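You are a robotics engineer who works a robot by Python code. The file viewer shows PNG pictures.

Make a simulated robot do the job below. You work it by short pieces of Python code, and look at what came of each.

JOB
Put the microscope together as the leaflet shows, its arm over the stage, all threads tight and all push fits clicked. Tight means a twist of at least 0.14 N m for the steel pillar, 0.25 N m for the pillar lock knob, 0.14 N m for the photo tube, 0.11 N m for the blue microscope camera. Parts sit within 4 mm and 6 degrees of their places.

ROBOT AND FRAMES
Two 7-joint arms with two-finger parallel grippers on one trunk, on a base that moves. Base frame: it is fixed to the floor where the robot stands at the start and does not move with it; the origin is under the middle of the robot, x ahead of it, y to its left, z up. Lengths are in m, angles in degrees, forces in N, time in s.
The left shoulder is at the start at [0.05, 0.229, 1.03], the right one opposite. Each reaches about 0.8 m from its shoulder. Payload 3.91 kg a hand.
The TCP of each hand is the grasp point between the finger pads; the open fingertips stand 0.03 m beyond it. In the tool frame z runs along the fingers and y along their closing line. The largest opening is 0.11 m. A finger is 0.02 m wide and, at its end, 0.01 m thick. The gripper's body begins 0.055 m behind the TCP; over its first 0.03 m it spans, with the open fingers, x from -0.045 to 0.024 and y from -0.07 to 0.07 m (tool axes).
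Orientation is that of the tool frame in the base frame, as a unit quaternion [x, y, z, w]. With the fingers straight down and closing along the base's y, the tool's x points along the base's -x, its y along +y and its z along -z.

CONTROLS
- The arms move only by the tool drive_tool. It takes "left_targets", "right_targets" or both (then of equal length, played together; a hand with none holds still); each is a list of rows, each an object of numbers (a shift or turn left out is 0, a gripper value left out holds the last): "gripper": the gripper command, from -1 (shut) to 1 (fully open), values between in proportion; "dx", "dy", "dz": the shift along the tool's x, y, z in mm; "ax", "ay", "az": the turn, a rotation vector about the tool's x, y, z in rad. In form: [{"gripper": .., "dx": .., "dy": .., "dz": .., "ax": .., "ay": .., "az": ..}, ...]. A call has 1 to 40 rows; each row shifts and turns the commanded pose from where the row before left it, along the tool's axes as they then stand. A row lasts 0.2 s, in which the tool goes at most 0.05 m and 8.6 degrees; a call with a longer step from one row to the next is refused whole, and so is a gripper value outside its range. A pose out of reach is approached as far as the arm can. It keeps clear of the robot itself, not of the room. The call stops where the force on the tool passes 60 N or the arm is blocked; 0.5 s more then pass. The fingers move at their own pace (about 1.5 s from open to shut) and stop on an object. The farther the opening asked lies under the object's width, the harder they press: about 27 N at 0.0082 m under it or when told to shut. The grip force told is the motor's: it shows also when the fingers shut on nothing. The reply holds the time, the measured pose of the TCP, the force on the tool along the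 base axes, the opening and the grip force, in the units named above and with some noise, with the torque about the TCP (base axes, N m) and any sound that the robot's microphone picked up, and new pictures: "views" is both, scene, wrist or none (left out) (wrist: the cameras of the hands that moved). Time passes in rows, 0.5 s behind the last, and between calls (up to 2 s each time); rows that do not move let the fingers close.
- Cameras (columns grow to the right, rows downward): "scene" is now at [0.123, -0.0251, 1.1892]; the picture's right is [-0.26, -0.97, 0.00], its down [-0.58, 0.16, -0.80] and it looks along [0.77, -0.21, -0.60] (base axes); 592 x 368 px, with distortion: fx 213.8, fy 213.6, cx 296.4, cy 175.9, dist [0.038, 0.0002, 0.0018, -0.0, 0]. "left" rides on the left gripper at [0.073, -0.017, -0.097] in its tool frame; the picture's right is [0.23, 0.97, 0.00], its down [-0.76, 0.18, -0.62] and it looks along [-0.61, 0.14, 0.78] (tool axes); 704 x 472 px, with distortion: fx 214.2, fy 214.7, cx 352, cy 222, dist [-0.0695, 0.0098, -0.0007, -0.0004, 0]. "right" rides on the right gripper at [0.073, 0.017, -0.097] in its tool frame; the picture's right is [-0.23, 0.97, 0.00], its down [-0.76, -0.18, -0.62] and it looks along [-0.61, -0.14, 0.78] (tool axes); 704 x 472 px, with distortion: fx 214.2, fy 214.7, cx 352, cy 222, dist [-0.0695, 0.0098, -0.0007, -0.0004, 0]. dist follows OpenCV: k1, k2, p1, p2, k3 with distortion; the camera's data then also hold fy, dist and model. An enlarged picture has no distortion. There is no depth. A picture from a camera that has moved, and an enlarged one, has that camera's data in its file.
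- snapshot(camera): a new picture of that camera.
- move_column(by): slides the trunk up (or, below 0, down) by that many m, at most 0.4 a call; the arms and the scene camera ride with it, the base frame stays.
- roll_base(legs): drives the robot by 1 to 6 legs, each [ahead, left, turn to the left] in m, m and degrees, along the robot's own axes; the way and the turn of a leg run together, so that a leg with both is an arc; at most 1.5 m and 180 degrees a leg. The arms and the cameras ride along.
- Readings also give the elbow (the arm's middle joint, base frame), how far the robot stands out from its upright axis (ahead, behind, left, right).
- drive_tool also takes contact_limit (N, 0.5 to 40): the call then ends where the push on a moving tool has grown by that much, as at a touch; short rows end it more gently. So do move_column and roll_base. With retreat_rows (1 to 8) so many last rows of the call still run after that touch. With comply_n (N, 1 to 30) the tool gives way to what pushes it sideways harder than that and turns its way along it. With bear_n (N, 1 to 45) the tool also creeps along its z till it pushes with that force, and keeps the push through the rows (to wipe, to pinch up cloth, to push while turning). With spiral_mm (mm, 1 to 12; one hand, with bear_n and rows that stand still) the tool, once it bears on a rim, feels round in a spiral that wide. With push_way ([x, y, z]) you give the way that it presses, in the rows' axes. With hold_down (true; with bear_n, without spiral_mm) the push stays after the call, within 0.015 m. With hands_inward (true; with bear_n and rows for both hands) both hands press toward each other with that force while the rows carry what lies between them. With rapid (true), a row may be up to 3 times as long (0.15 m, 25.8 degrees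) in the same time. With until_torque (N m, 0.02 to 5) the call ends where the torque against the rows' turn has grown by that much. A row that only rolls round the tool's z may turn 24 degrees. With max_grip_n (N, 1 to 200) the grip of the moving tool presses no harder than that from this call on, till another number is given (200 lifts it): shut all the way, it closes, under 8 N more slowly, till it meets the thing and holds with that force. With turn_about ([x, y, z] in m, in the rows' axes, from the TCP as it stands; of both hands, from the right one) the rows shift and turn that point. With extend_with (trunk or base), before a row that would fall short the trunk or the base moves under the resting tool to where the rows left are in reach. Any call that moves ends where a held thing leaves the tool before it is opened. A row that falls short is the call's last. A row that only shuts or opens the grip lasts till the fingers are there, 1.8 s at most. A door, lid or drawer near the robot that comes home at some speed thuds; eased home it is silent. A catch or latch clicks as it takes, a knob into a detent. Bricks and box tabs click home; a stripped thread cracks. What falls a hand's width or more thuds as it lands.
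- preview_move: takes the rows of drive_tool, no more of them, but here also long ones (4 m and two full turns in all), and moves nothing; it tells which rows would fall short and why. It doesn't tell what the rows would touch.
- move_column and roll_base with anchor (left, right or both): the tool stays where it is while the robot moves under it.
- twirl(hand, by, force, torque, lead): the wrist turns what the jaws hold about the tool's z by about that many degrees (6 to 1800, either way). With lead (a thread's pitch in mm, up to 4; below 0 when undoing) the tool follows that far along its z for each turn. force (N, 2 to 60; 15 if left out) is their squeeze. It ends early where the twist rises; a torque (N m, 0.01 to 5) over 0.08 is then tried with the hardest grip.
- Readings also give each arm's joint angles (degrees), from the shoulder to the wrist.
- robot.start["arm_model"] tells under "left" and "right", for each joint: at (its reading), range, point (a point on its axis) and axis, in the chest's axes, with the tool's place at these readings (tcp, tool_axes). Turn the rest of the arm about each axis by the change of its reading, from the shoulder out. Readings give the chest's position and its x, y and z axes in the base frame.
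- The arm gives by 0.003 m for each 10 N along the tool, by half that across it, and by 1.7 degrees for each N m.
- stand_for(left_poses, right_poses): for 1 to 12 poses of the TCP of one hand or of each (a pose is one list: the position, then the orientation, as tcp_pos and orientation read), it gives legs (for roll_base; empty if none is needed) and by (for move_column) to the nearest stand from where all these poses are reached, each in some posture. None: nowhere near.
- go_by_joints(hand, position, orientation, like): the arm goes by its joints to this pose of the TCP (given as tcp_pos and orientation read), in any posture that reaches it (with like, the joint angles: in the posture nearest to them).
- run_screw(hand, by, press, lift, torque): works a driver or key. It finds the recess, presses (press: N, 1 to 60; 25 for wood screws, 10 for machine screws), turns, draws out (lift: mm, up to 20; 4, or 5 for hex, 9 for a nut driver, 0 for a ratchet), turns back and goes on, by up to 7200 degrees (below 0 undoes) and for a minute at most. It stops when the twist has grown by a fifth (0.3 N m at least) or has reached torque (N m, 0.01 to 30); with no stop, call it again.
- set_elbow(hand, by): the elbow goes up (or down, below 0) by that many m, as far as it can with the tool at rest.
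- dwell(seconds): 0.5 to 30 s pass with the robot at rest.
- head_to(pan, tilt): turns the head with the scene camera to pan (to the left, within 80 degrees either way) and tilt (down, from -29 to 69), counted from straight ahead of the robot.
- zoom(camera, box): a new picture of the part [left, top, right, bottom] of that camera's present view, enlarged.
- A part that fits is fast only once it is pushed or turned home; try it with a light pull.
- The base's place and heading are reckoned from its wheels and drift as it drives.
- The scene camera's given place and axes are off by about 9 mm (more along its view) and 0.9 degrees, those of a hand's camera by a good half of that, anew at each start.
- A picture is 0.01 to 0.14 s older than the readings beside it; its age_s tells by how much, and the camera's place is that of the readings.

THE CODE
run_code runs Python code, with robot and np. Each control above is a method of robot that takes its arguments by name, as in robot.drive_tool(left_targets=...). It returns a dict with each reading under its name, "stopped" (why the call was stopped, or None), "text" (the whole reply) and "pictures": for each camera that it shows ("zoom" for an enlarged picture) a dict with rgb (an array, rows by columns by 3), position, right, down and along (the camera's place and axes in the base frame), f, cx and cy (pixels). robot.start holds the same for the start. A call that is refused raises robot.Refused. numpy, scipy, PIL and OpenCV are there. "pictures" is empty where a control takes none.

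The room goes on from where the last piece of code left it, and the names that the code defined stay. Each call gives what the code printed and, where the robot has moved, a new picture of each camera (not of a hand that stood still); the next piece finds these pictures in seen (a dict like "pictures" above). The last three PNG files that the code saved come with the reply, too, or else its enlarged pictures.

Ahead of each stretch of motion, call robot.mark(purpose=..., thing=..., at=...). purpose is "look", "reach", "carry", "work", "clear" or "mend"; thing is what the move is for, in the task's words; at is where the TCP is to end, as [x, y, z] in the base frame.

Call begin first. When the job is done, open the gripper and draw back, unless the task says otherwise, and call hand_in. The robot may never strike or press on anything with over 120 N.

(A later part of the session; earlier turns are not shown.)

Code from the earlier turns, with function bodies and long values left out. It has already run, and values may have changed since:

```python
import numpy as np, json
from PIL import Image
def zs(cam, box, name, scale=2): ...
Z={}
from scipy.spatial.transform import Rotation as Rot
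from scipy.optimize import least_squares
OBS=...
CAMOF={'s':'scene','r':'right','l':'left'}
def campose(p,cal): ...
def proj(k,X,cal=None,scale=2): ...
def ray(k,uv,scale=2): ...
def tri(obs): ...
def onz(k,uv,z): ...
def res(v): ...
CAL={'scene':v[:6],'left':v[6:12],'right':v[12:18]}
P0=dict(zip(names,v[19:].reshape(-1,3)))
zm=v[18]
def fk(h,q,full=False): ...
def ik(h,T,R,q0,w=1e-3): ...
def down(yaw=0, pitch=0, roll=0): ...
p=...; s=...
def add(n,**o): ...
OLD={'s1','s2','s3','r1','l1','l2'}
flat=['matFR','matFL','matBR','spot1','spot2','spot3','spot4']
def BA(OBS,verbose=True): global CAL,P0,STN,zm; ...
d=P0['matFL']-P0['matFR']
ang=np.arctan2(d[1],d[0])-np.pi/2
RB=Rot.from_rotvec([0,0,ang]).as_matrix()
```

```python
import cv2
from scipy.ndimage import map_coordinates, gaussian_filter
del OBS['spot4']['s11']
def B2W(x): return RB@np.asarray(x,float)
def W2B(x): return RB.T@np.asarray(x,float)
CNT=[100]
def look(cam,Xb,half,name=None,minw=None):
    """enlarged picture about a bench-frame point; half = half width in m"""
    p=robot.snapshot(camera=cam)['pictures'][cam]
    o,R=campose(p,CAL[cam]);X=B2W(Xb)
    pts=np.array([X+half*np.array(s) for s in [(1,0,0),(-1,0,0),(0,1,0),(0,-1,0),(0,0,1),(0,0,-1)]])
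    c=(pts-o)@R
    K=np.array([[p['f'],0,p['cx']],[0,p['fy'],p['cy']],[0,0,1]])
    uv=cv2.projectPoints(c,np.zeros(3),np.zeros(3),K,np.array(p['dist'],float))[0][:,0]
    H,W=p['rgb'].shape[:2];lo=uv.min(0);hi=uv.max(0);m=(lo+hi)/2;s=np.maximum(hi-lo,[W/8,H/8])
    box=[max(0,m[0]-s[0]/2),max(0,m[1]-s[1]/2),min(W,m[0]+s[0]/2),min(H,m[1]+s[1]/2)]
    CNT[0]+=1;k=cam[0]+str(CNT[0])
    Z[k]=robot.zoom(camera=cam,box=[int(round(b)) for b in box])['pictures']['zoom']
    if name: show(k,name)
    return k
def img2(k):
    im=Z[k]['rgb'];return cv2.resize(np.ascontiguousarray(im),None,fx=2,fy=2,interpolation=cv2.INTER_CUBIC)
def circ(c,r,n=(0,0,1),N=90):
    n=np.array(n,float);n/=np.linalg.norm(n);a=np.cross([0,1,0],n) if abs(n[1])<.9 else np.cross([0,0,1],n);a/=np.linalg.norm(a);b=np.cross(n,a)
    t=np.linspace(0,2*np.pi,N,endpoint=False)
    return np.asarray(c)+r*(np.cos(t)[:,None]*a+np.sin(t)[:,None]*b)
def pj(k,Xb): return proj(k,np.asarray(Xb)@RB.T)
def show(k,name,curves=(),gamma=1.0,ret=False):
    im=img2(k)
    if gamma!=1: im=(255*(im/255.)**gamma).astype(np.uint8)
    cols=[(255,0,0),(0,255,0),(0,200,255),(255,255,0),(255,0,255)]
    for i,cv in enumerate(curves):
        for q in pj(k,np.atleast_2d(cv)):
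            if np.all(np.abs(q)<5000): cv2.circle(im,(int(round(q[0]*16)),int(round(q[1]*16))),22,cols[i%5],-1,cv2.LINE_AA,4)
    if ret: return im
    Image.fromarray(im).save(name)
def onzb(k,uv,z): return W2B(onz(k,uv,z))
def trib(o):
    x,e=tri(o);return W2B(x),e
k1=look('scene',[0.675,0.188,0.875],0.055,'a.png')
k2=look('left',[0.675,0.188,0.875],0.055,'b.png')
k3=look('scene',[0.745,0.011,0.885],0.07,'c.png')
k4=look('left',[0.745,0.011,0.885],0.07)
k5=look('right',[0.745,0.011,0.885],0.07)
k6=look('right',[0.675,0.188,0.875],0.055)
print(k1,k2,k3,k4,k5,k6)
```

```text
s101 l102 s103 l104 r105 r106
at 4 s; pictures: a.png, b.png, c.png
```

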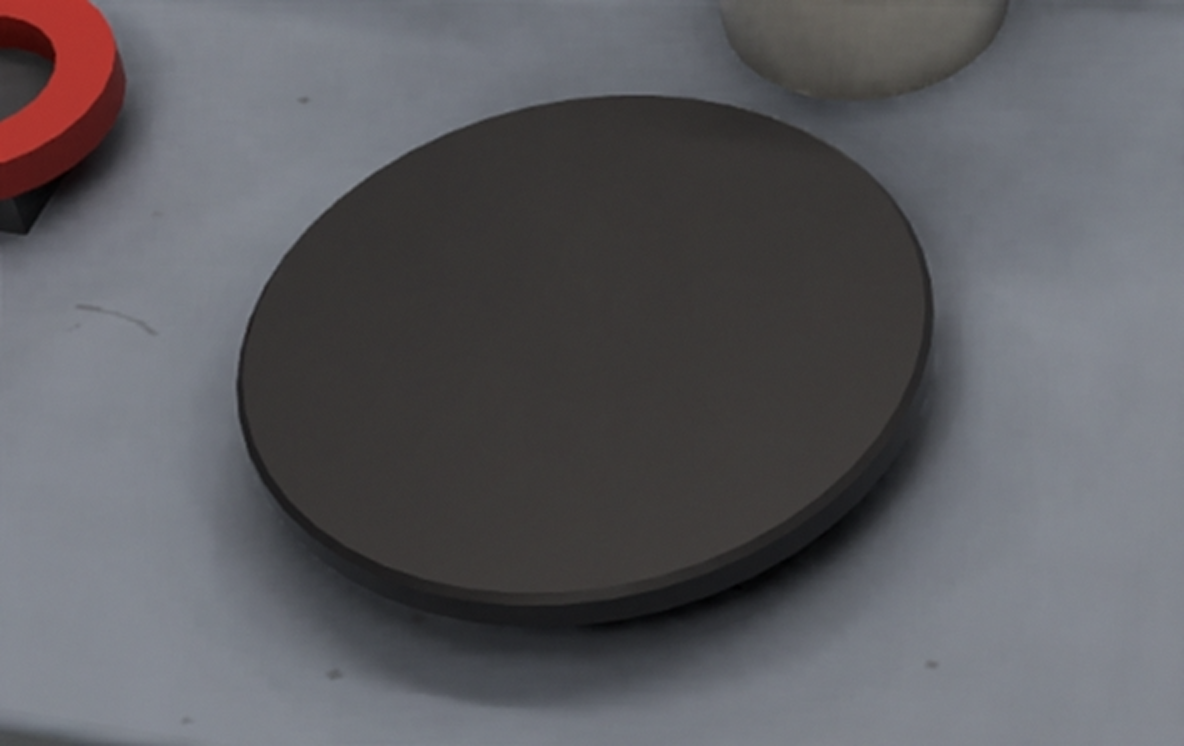

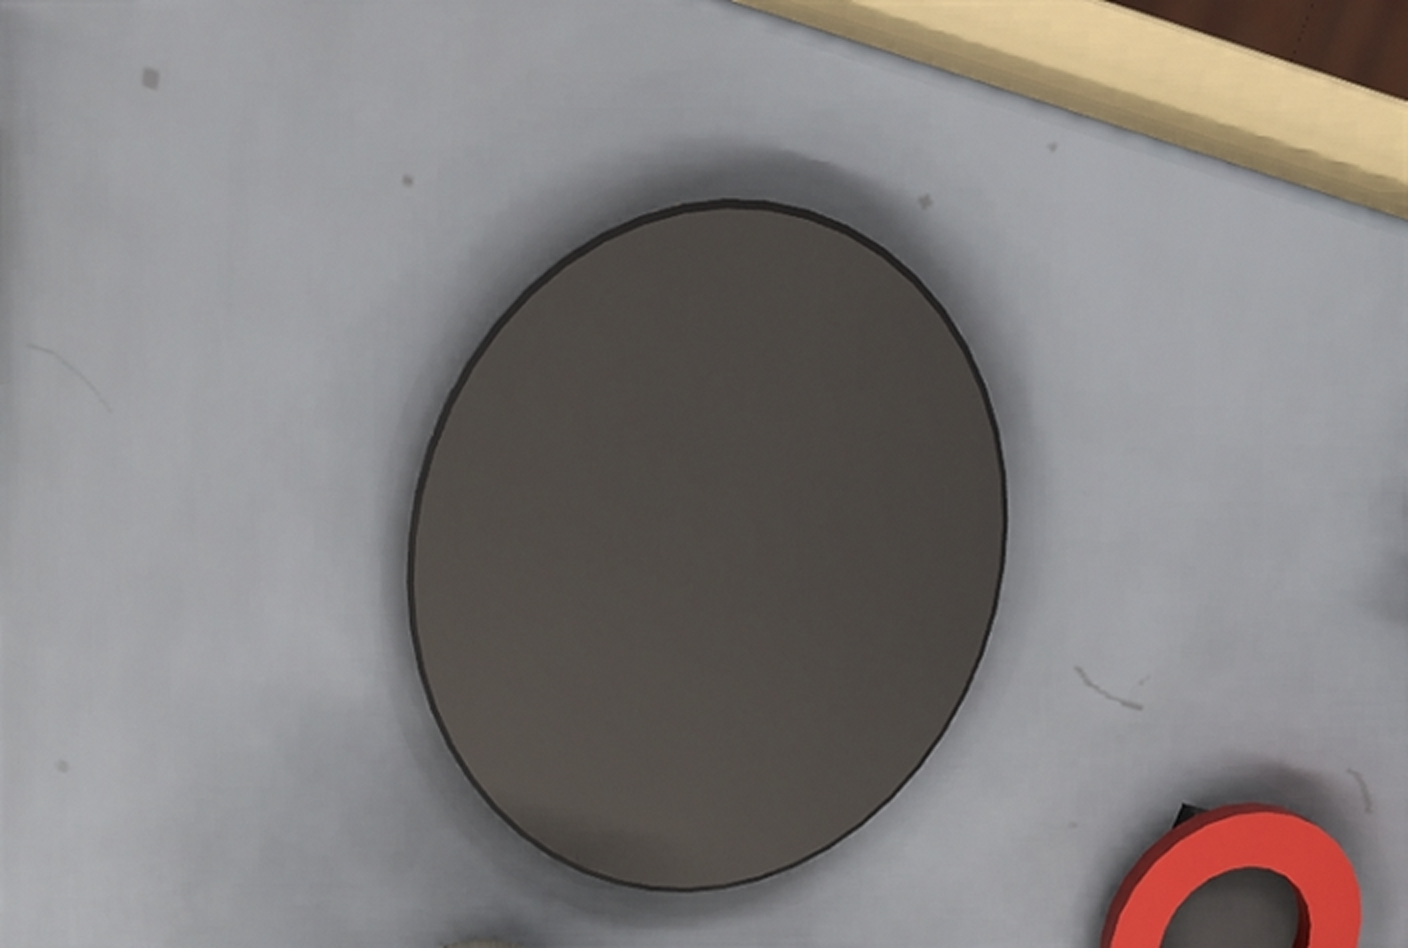

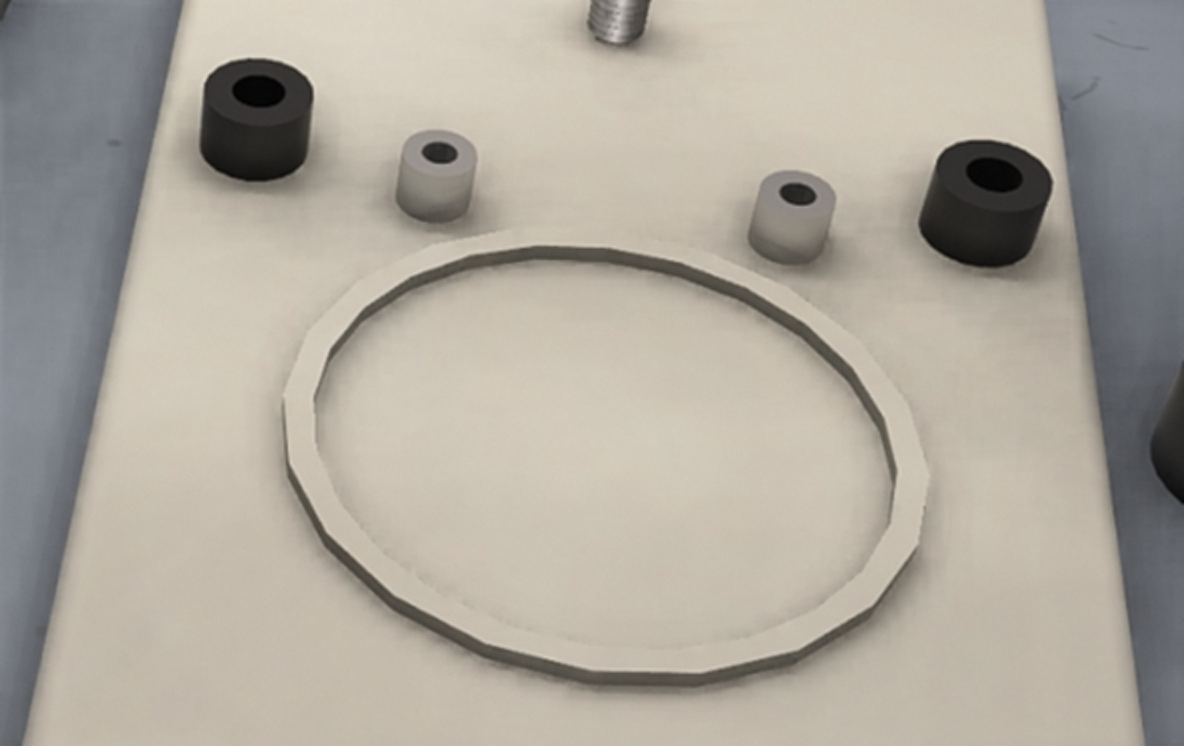

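```python
def fitc(obs,c0,r0,fixz=False,fixr=False,n=(0,0,1)):
    n=np.array(n,float);n/=np.linalg.norm(n)
    rays=[]
    for k,L in obs.items():
        for uv in L:
            o,d=ray(k,uv);rays.append((W2B(o),W2B(d)))
    O=np.array([a for a,b in rays]);D=np.array([b for a,b in rays])
    def f(v):
        c=v[:3];t=((c-O)@n)/(D@n);X=O+D*t[:,None];rad=X-c;L=np.linalg.norm(rad,axis=1)
        tan=np.cross(n,rad/L[:,None]);nn=np.cross(tan,D);nn/=np.linalg.norm(nn,axis=1)[:,None]
        w=np.abs((nn*rad/L[:,None]).sum(1))
        return np.r_[(L-v[3])*w*1000,(v[:3]-c0)@n*(1e5 if fixz else 1e-2),(v[3]-r0)*(1e5 if fixr else 1e-2)]
    s=least_squares(f,np.r_[c0,r0],x_scale=1e-3,loss='soft_l1',f_scale=0.15)
    return s.x[:3],s.x[3],np.sqrt(np.mean(s.fun[:-2]**2))
def edges(k,pts,s=8,pol=0,thr=2.0,closed=True,sig=1.2):
    im=gaussian_filter(img2(k).astype(float),(sig,sig,0));q=pj(k,pts)
    t=np.roll(q,-1,0)-np.roll(q,1,0) if closed else np.gradient(q,axis=0)
    t/=np.linalg.norm(t,axis=1)[:,None];nr=np.stack([t[:,1],-t[:,0]],1)
    if closed: nr*=np.sign(((q-q.mean(0))*nr).sum(1).mean())
    ss=np.arange(-s,s+.01,.5);out=[]
    for a,b in zip(q,nr):
        L=a+ss[:,None]*b
        if L.min()<2 or L[:,0].max()>im.shape[1]-3 or L[:,1].max()>im.shape[0]-3: out.append(None);continue
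        pr=np.stack([map_coordinates(im[...,c],[L[:,1],L[:,0]],order=1) for c in range(3)],1)
        g=np.gradient(pr,axis=0)*2
        m=np.linalg.norm(g,axis=1)/1.73 if pol==0 else pol*g.mean(1)
        i=int(np.argmax(m))
        if m[i]<thr or i in (0,len(ss)-1): out.append(None);continue
        j=(m>0.6*m[i])&(np.abs(np.arange(len(ss))-i)<=5)
        out.append(a+b*np.sum(ss[j]*m[j])/np.sum(m[j]))
    return out
def autoc(keys,c0,r0,s=8,pol=0,thr=2.0,side=None,n=(0,0,1),**kw):
    """side: {key:'far'|'near'|'all'} which arc to use; pol>0: brighter outside"""
    c=np.array(c0,float);r=r0
    for it in range(3):
        obs={}
        for k in keys:
            pts=circ(c,r,n);E=edges(k,pts,s if it==0 else max(4,s/2),pol,thr)
            sd=(side or {}).get(k,side.get('*','all') if side else 'all')
            o=W2B(campose(Z[k],CAL[CAMOF[k[0]]])[0]);v=o-c;nn=np.array(n)/np.linalg.norm(n);v=v-nn*(v@nn);v/=np.linalg.norm(v)
            cs=((pts-c)@v)/r
            obs[k]=[e for e,a in zip(E,cs) if e is not None and (sd=='all' or (sd=='far' and a<0.05) or (sd=='near' and a>-0.05))]
        c,r,e=fitc(obs,np.array(c0,float),r0,n=n,**kw)
    return c,r,e,obs
def sheet(items,name,cols=2,w=700):
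    ims=[cv2.resize(i,(w,int(i.shape[0]*w/i.shape[1])),interpolation=cv2.INTER_AREA) for i in items]
    h=max(i.shape[0] for i in ims);rows=(len(ims)+cols-1)//cols
    S=np.zeros((rows*h,cols*w,3),np.uint8)
    for j,i in enumerate(ims): S[(j//cols)*h:(j//cols)*h+i.shape[0],(j%cols)*w:(j%cols+1)*w]=i
    Image.fromarray(S).save(name)
c,r,e=fitc({'s101':[(244,380),(925,305),(530,592),(640,97),(400,574)],'l102':[(414,575),(1003,520),(735,209),(690,887)]},np.array([0.675,0.188,0.875]),0.045);print(c,r,e)
cd,rd,e,_=autoc(['s101','l102','r106'],c-[0,0,0.001],r+0.001,s=8,pol=1,side={'*':'far'});print('disc silhouette top',cd,rd,e)
print(fitc({'s101':[(560,625),(400,603),(750,580),(300,535)]},cd-[0,0,.004],rd,fixr=True))
c2,r2,e=fitc({'s103':[(315,405),(897,480),(570,246),(410,280),(760,295),(860,375),(640,650),(450,603)]},np.array([0.745,0.011,0.886]),0.045,fixz=True);print(c2,r2,e)
c3,r3,e,_=autoc(['s103','l104','r105'],c2,r2,s=8,pol=1,side={'*':'far'});print('ring inner',c3,r3,e)
sheet([show(k,'',[circ(cd,rd),circ(cd-[0,0,.004],rd)],ret=True) for k in ('s101','l102','r106')],'a.png')
sheet([show(k,'',[circ(c3,r3),circ(c3-[0,0,.003],r3)],ret=True) for k in ('s103','l104','r105')],'b.png')
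```

```text
[0.6795 0.1908 0.8752] 0.04098390519421825 0.16556575617906327
disc silhouette top [0.6795 0.1908 0.8746] 0.04187098330859159 0.061410885222289026
(array([0.6798, 0.1901, 0.8703]), np.float64(0.04187098321961914), np.float64(0.1153471182281897))
[0.7336 0.0108 0.886 ] 0.04213502743637765 0.1371321795041649
ring inner [0.7343 0.0111 0.8853] 0.04235132417367277 0.18193260630070734
at 4 s; pictures: a.png, b.png
```

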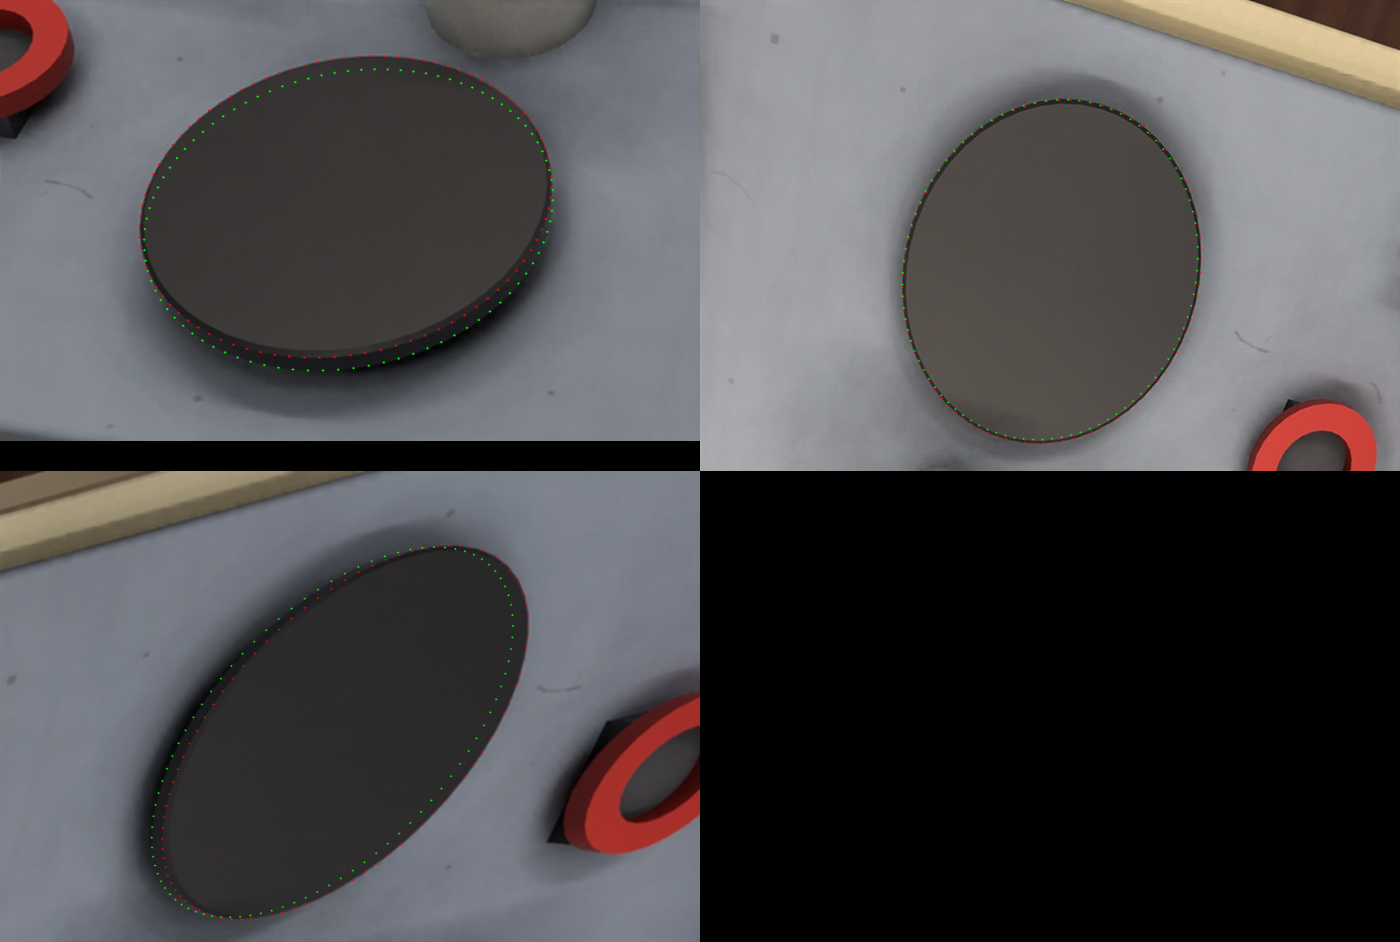

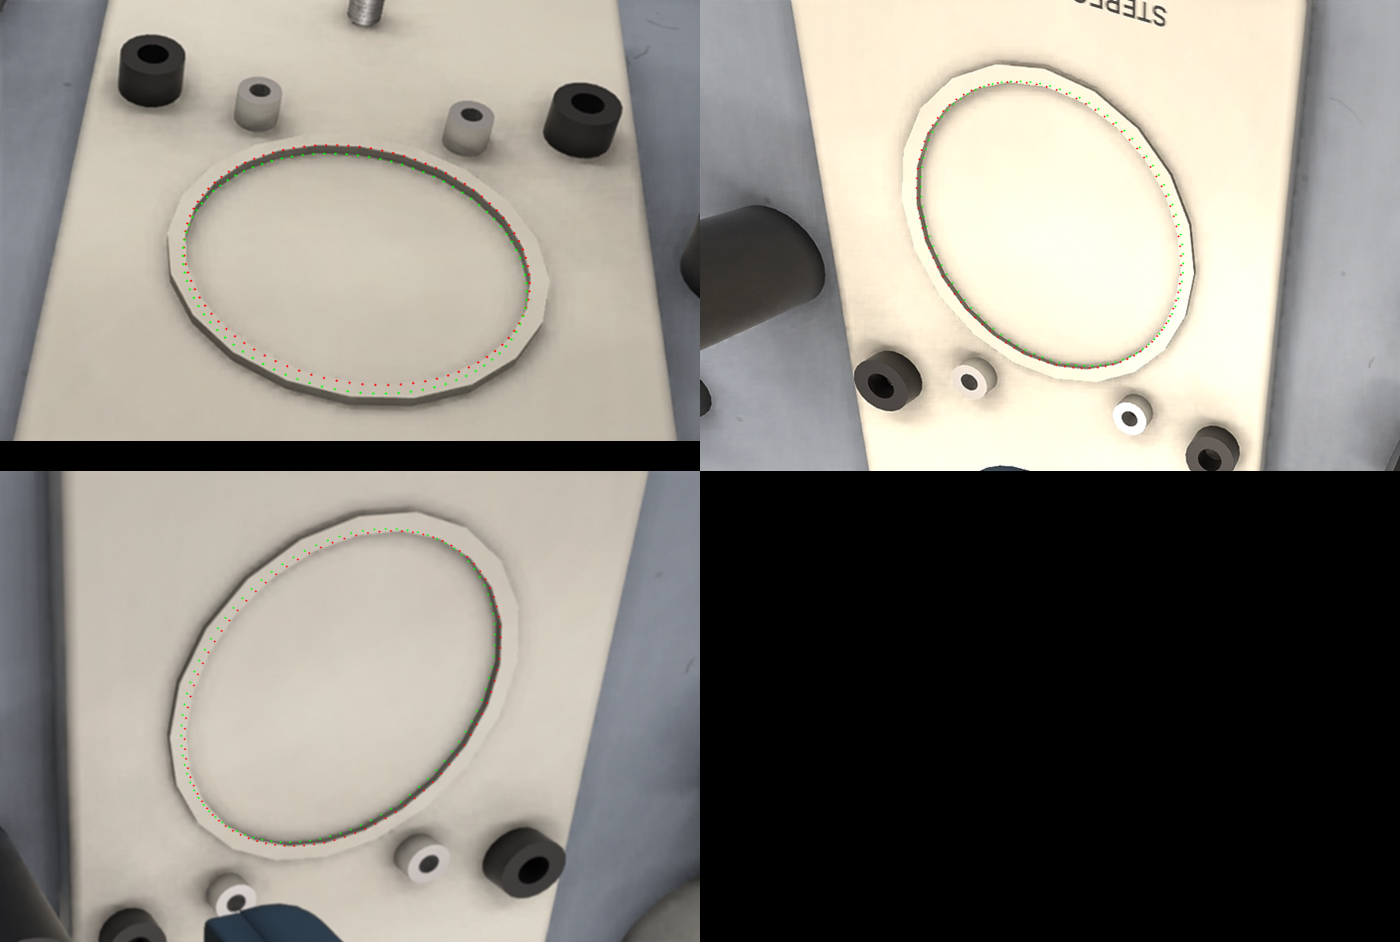

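```python
LAST=[r0 for r0 in [None]]
ST={}
def upd(r):
    for k,v in r.items():
        if k not in('pictures','text'): ST[k]=v
    return r
upd(robot.dwell(seconds=0.5))
def pose(h):
    return W2B(ST[h+'_tcp_pos']), RB.T@Rot.from_quat(ST[h+'_orientation']).as_matrix()
def T2B(h,x):
    p,R=pose(h);return p+np.asarray(x,float)@R.T
def tipbox(h,op=None,z=0.03):
    op=ST[h+'_opening'] if op is None else op
    return T2B(h,[[x,s*(op/2+t),z] for s in(-1,1) for x in(-.01,.01) for t in(0,.01)])
print(pose('left'),pose('right'))
ka=look('left',T2B('left',[0,-0.058,0.02]),0.018);kb=look('left',T2B('left',[0,0.058,0.02]),0.018)
kc=look('scene',T2B('left',[0,-0.058,0.02]),0.02);kd=look('scene',T2B('left',[0,0.058,0.02]),0.02)
ke=look('right',T2B('left',[0,-0.058,0.02]),0.02)
print(ka,kb,kc,kd,ke)
show(ka,'a.png',[tipbox('left')]);show(kb,'b.png',[tipbox('left')])
sheet([show(k,'',[tipbox('left')],gamma=0.6,ret=True) for k in (kc,kd,ke)],'c.png')
```

```text
(array([0.7111, 0.1454, 1.1439]), array([[-0.9999, -0.0116,  0.004 ],
       [-0.0116,  0.9999,  0.0005],
       [-0.004 ,  0.0005, -1.    ]])) (array([ 0.6627, -0.1741,  1.1731]), array([[-1.    , -0.0096,  0.    ],
       [-0.0096,  1.    ,  0.    ],
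       [ 0.    ,  0.    , -1.    ]]))
l107 l108 s109 s110 r111
at 4 s; pictures: scene, a.png, b.png, c.png
```

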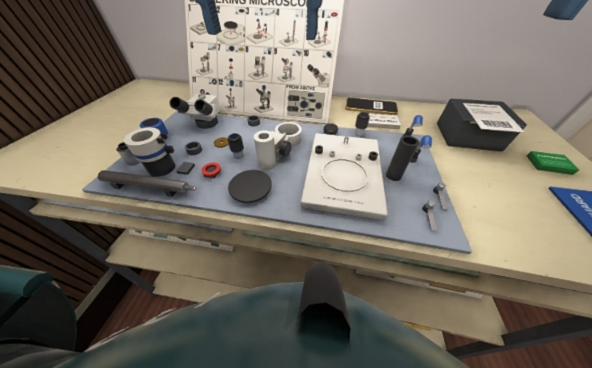

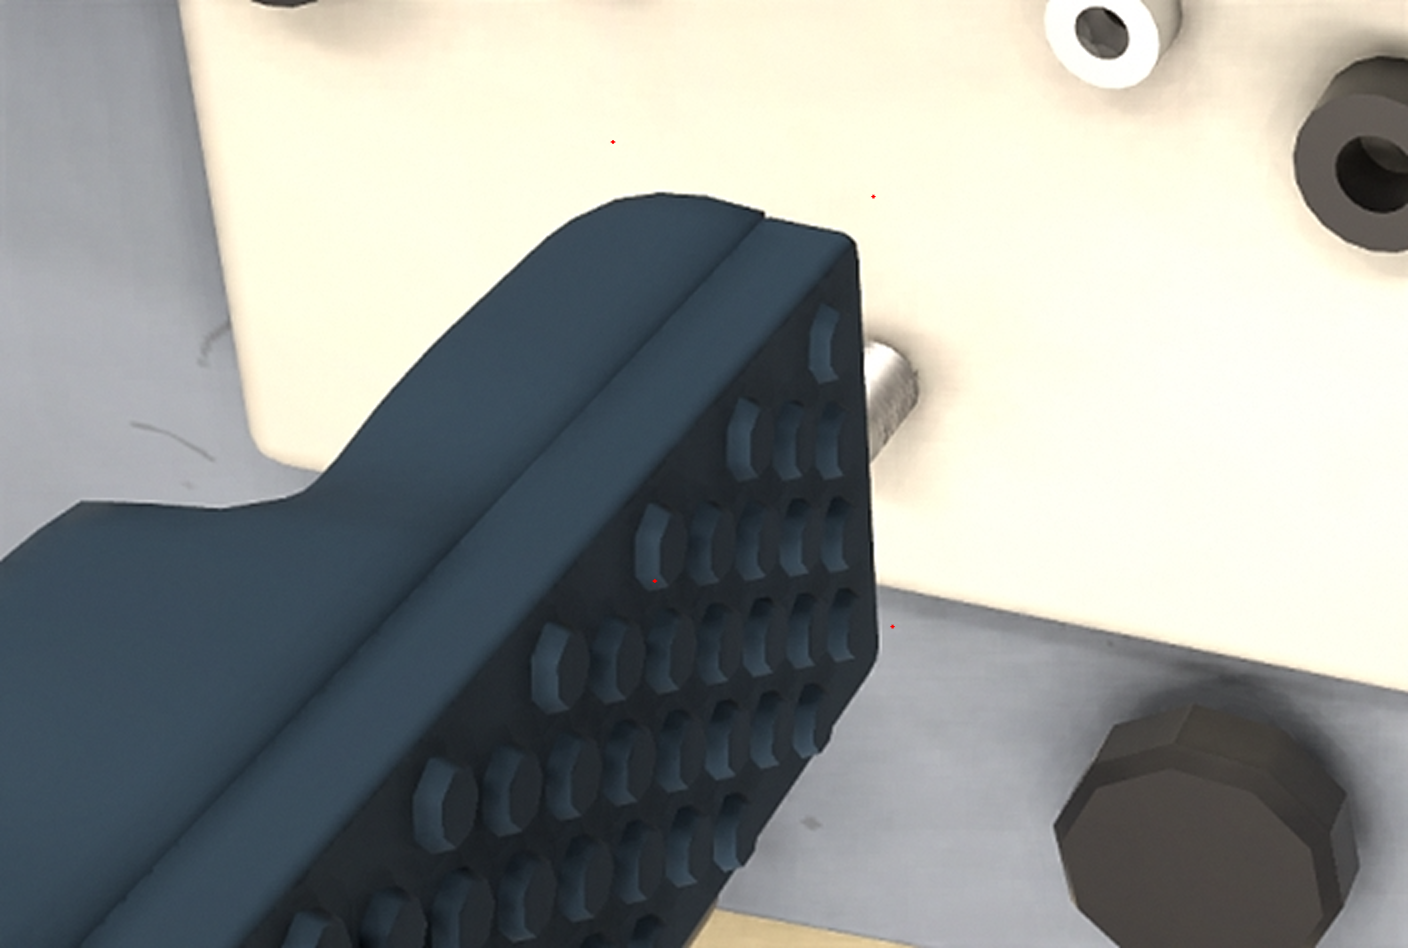

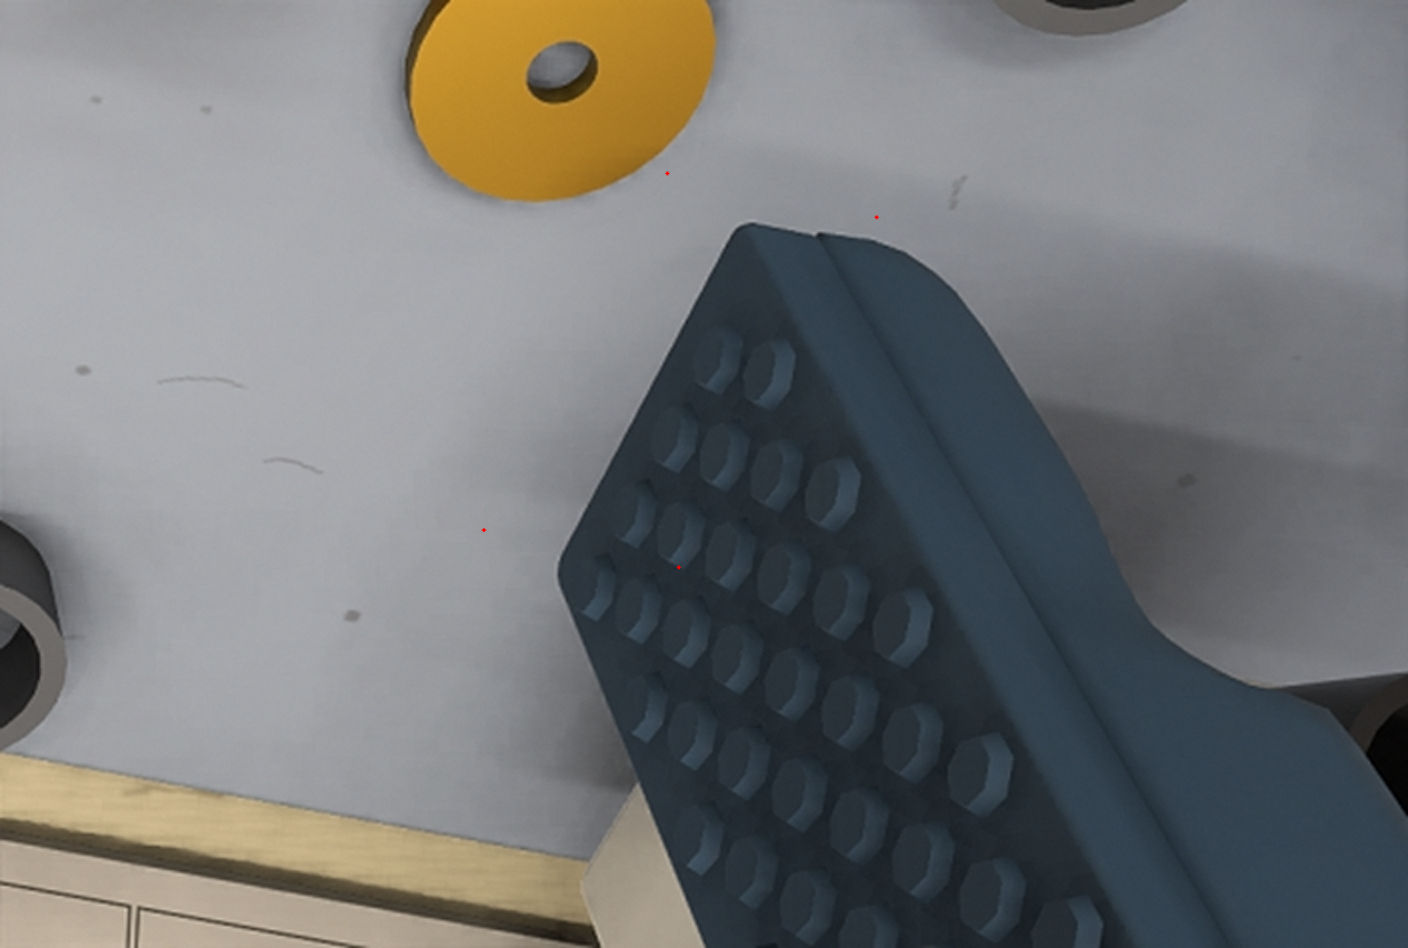

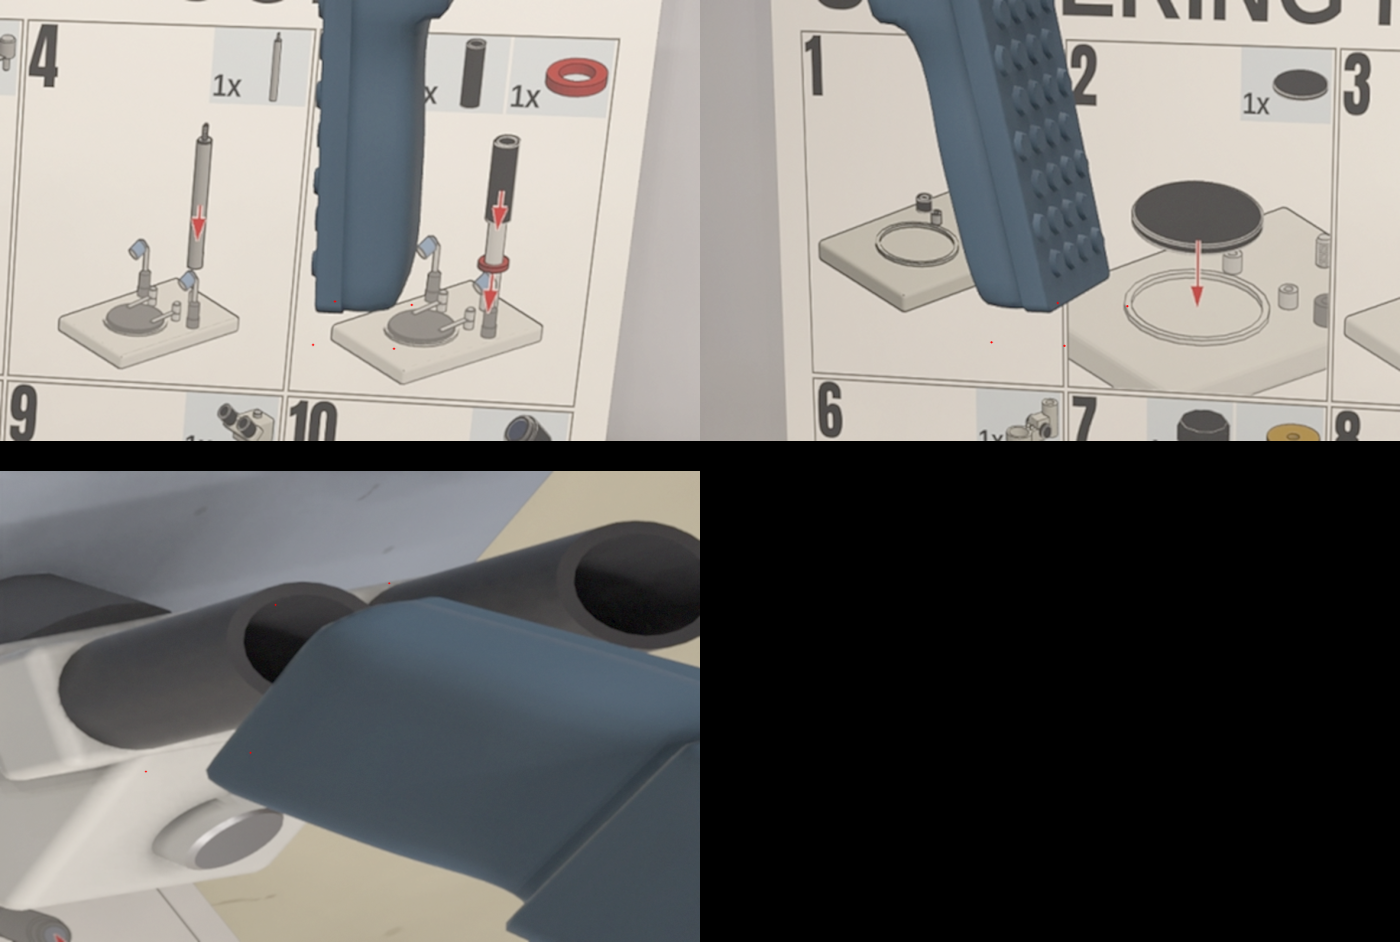

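```python
import time
def ortho(k,u0,u1,w0,w1,z,res=0.0002):
    us=np.arange(u1,u0,-res);ws=np.arange(w1,w0,-res)
    U,Wd=np.meshgrid(us,ws,indexing='ij');X=np.stack([U,Wd,np.full_like(U,z)],-1)
    q=(pj(k,X)+.5)/2-.5
    im=cv2.remap(np.ascontiguousarray(Z[k]['rgb']),q[...,0].astype(np.float32),q[...,1].astype(np.float32),cv2.INTER_CUBIC)
    return im,us,ws
t0=time.time()
us=np.arange(0.94,0.61,-0.0004);ws=np.arange(0.52,-0.2,-0.0004)
M=np.zeros((len(us),len(ws),3),np.uint8)
TL=[]
for iu in range(3):
    for iw in range(6):
        a,b=iu*275,iw*300
        uu=us[a:a+275];ww=ws[b:b+300]
        k=look('left',[uu.mean(),ww.mean(),zm],0.075);TL.append(k)
        U,Wd=np.meshgrid(uu,ww,indexing='ij');q=(pj(k,np.stack([U,Wd,np.full_like(U,zm)],-1))+.5)/2-.5
        M[a:a+275,b:b+300]=cv2.remap(np.ascontiguousarray(Z[k]['rgb']),q[...,0].astype(np.float32),q[...,1].astype(np.float32),cv2.INTER_CUBIC)
print(time.time()-t0)
g=np.log(M.mean(2)+5);dog=gaussian_filter(g,5)-gaussian_filter(g,1.3)
from scipy.ndimage import maximum_filter
pk=np.argwhere((dog==maximum_filter(dog,15))&(dog>0.03))
SP=[];V=M.copy()
for i,j in pk:
    if min(i,j)<16 or i>len(us)-16 or j>len(ws)-16: continue
    ring=np.array([M[int(i+9*np.sin(t)),int(j+9*np.cos(t))] for t in np.linspace(0,6.28,16)]).astype(float)
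    if ring.mean(1).std()/ring.mean()>0.035 or ring[:,2].mean()<ring[:,0].mean()-1 or ring.mean()<70: continue
    SP.append([us[i],ws[j],zm]);cv2.circle(V,(int(j),int(i)),10,(255,0,0),1);cv2.putText(V,str(len(SP)-1),(int(j)+10,int(i)),0,0.5,(255,0,0),1)
print(len(SP));Image.fromarray(V).save('a.png')
```

```text
25.279866456985474
36
at 4 s; pictures: a.png
```

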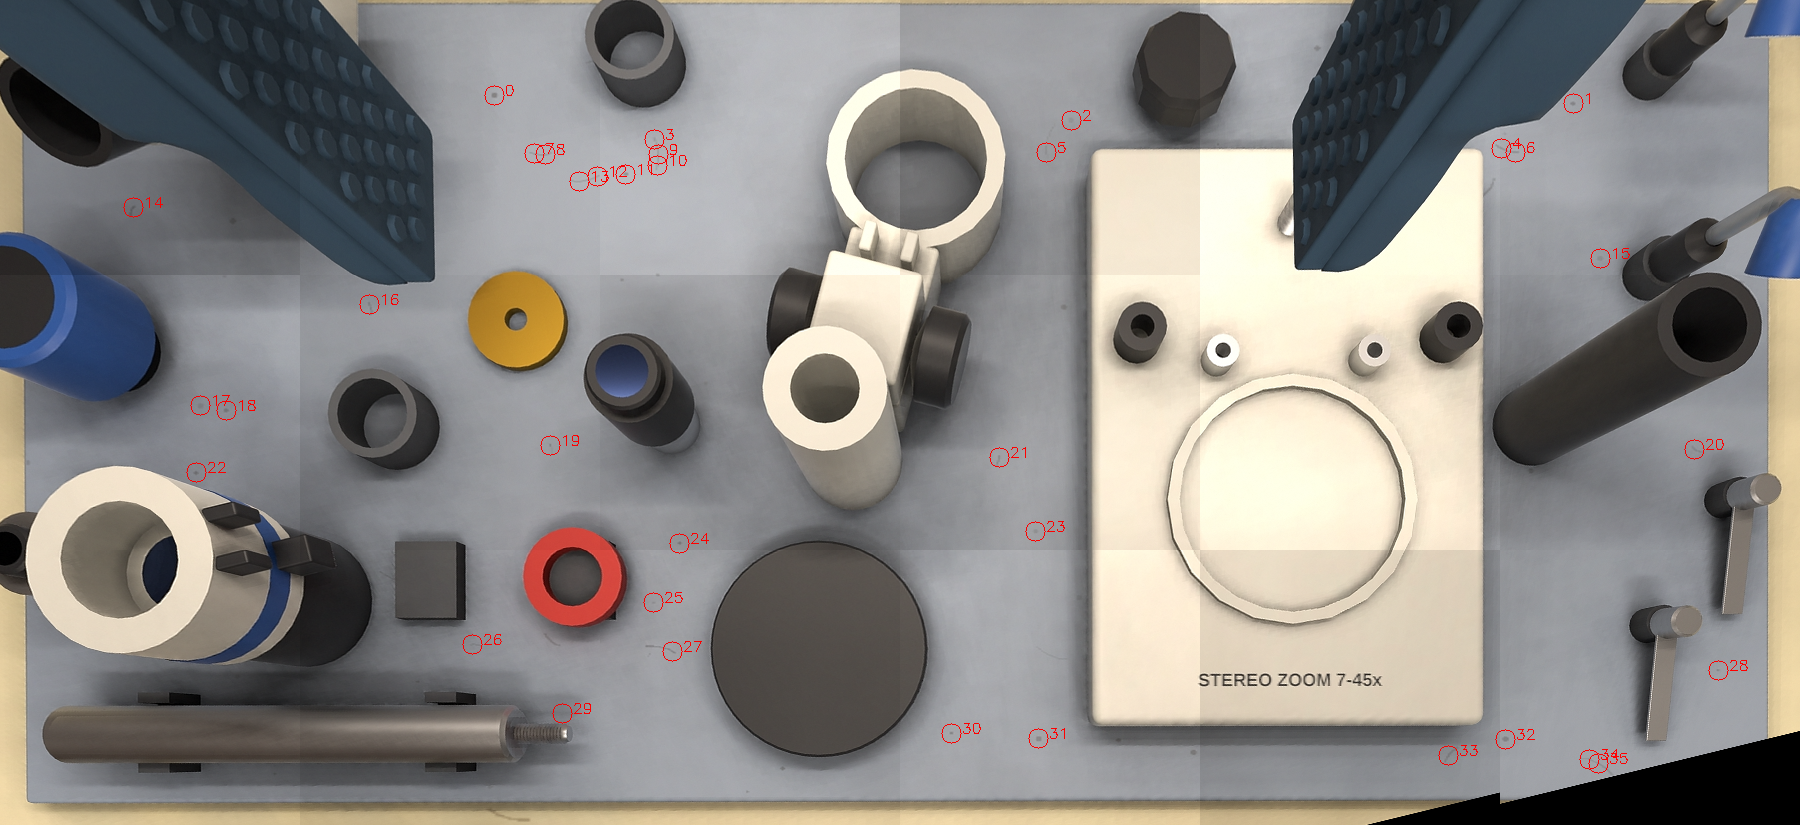

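```python
LM={}
for i in (0,1,3,15,17,18,22,23,24,28,30,31,32): LM['m%d'%i]=np.array(SP[i])
for n,(j,i) in enumerate([(1063,307),(1193,752),(783,768),(1317,47),(233,220),(657,274),(1530,497),(741,785)]): LM['n%d'%n]=np.array([us[i],ws[j],zm])
for n in('lampsockR','lampsockL','clipsockR','clipsockL'): LM[n]=W2B(P0[n])
def blob(k,X,srch=0.002,rad=0.0009):
    res=0.0001 if rad<0.002 else 0.0002;h=srch+rad*3.5
    q=pj(k,X+np.array([[h,h,0],[-h,h,0],[h,-h,0],[-h,-h,0]]));H,W=Z[k]['rgb'].shape[:2]
    if q.min()<4 or q[:,0].max()>2*W-4 or q[:,1].max()>2*H-4: return None
    im,uu,ww=ortho(k,X[0]-h,X[0]+h,X[1]-h,X[1]+h,X[2],res);g=np.log(im.mean(2)+5.);s=rad/res
    dog=gaussian_filter(g,s*2.0)-gaussian_filter(g,s*0.7)
    D=np.hypot(uu[:,None]-X[0],ww[None]-X[1]);i,j=np.unravel_index(np.argmax(np.where(D<srch,dog,-9)),dog.shape)
    if dog[i,j]<0.012 or D[i,j]>srch-res*1.5: return None
    if rad<0.002:
        ring=np.array([im[int(i+2.8*s*np.sin(t)),int(j+2.8*s*np.cos(t))] for t in np.linspace(0,6.28,16)]).astype(float)
        if ring.mean(1).std()/ring.mean()>0.06 or ring.mean()<50 or ring[:,2].mean()>1.45*ring[:,0].mean(): return None
    m=np.clip(dog-0.5*dog[i,j],0,None)*(np.hypot(uu[:,None]-uu[i],ww[None]-ww[j])<rad*1.8)
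    c=np.array([(m.sum(1)*uu).sum()/m.sum(),(m.sum(0)*ww).sum()/m.sum(),X[2]])
    return pj(k,c)
def shotid(k): p=Z[k];return (k[0],)+tuple(np.round(np.r_[p['position'],p['along'],p['right']],4))
LOBS=[]  # (landmark, key, uv)
def detect(k,names=None,srch=0.002):
    out=[]
    for n in names or LM:
        if 'sock' in n: continue
        uv=blob(k,LM[n],srch)
        if uv is not None and not any(a==n and shotid(b)==shotid(k) for a,b,c in LOBS): LOBS.append((n,k,uv));out.append(n)
    return out
def survey(cam,srch=0.002,maxt=8,maxd=0.6):
    p=robot.snapshot(camera=cam)['pictures'][cam];o,R=campose(p,CAL[cam]);H,W=p['rgb'].shape[:2]
    K=np.array([[p['f'],0,p['cx']],[0,p['fy'],p['cy']],[0,0,1]]);todo={}
    for n,X in LM.items():
        if 'sock' in n: continue
        c=(B2W(X)-o)@R
        if c[2]<0.03 or np.hypot(c[0],c[1])/c[2]>1.6 or np.linalg.norm(c)>maxd: continue
        uv=cv2.projectPoints(c[None],np.zeros(3),np.zeros(3),K,np.array(p['dist'],float))[0][0,0]
        if 12<uv[0]<W-12 and 12<uv[1]<H-12 and (cam=='scene' or uv[1]<275): todo[n]=uv
    found=[];ks=[];bw,bh=W/4.5,H/4.5
    while todo and len(ks)<maxt:
        N=list(todo);U=np.array([todo[n] for n in N]);best=None
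        for a in U[:,0]:
            for b in U[:,1]:
                ins=(U[:,0]>=a)&(U[:,0]<=a+bw-30)&(U[:,1]>=b)&(U[:,1]<=b+bh-30)
                if best is None or ins.sum()>best.sum(): best=ins
        m=(U[best].min(0)+U[best].max(0))/2;m=np.clip(m,[bw/2,bh/2],[W-bw/2,H-bh/2])
        CNT[0]+=1;k=cam[0]+str(CNT[0]);ks.append(k)
        Z[k]=robot.zoom(camera=cam,box=[int(m[0]-bw/2),int(m[1]-bh/2),int(m[0]+bw/2),int(m[1]+bh/2)])['pictures']['zoom']
        found+=detect(k,srch=srch)
        for n,i in zip(N,best):
            if i: del todo[n]
    print(cam,ks,found);return ks
for k in TL: detect(k)
print(len(LOBS))
survey('scene');survey('right')
# finger corner observations: (key, hand, tool pose, opening, sx, sy, uv)
pl=pose('left');opl=ST['left_opening']
FOBS=[('l107',pl,opl,1,-1,(857,236)),('l107',pl,opl,-1,-1,(879,657)),('l108',pl,opl,1,1,(742,221)),('l108',pl,opl,-1,1,(555,573)),
('s109',pl,opl,1,-1,(534,526)),('s110',pl,opl,1,1,(582,528)),('s110',pl,opl,-1,1,(692,463))]
ka=look('right',T2B('right',[0,-0.058,0.02]),0.018,'a.png');kb=look('right',T2B('right',[0,0.058,0.02]),0.018,'b.png');print(ka,kb)
```

```text
18
scene ['s130', 's131', 's132', 's133', 's134'] ['m23', 'm24', 'm30', 'm31', 'n1', 'n0', 'm28', 'm32', 'm0', 'm3', 'n4', 'n5']
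right ['r135', 'r136', 'r137', 'r138'] ['m1', 'm15', 'm23', 'm24', 'm30', 'm31', 'n1', 'm28', 'm32']
r139 r140
at 4 s; pictures: a.png, b.png
```

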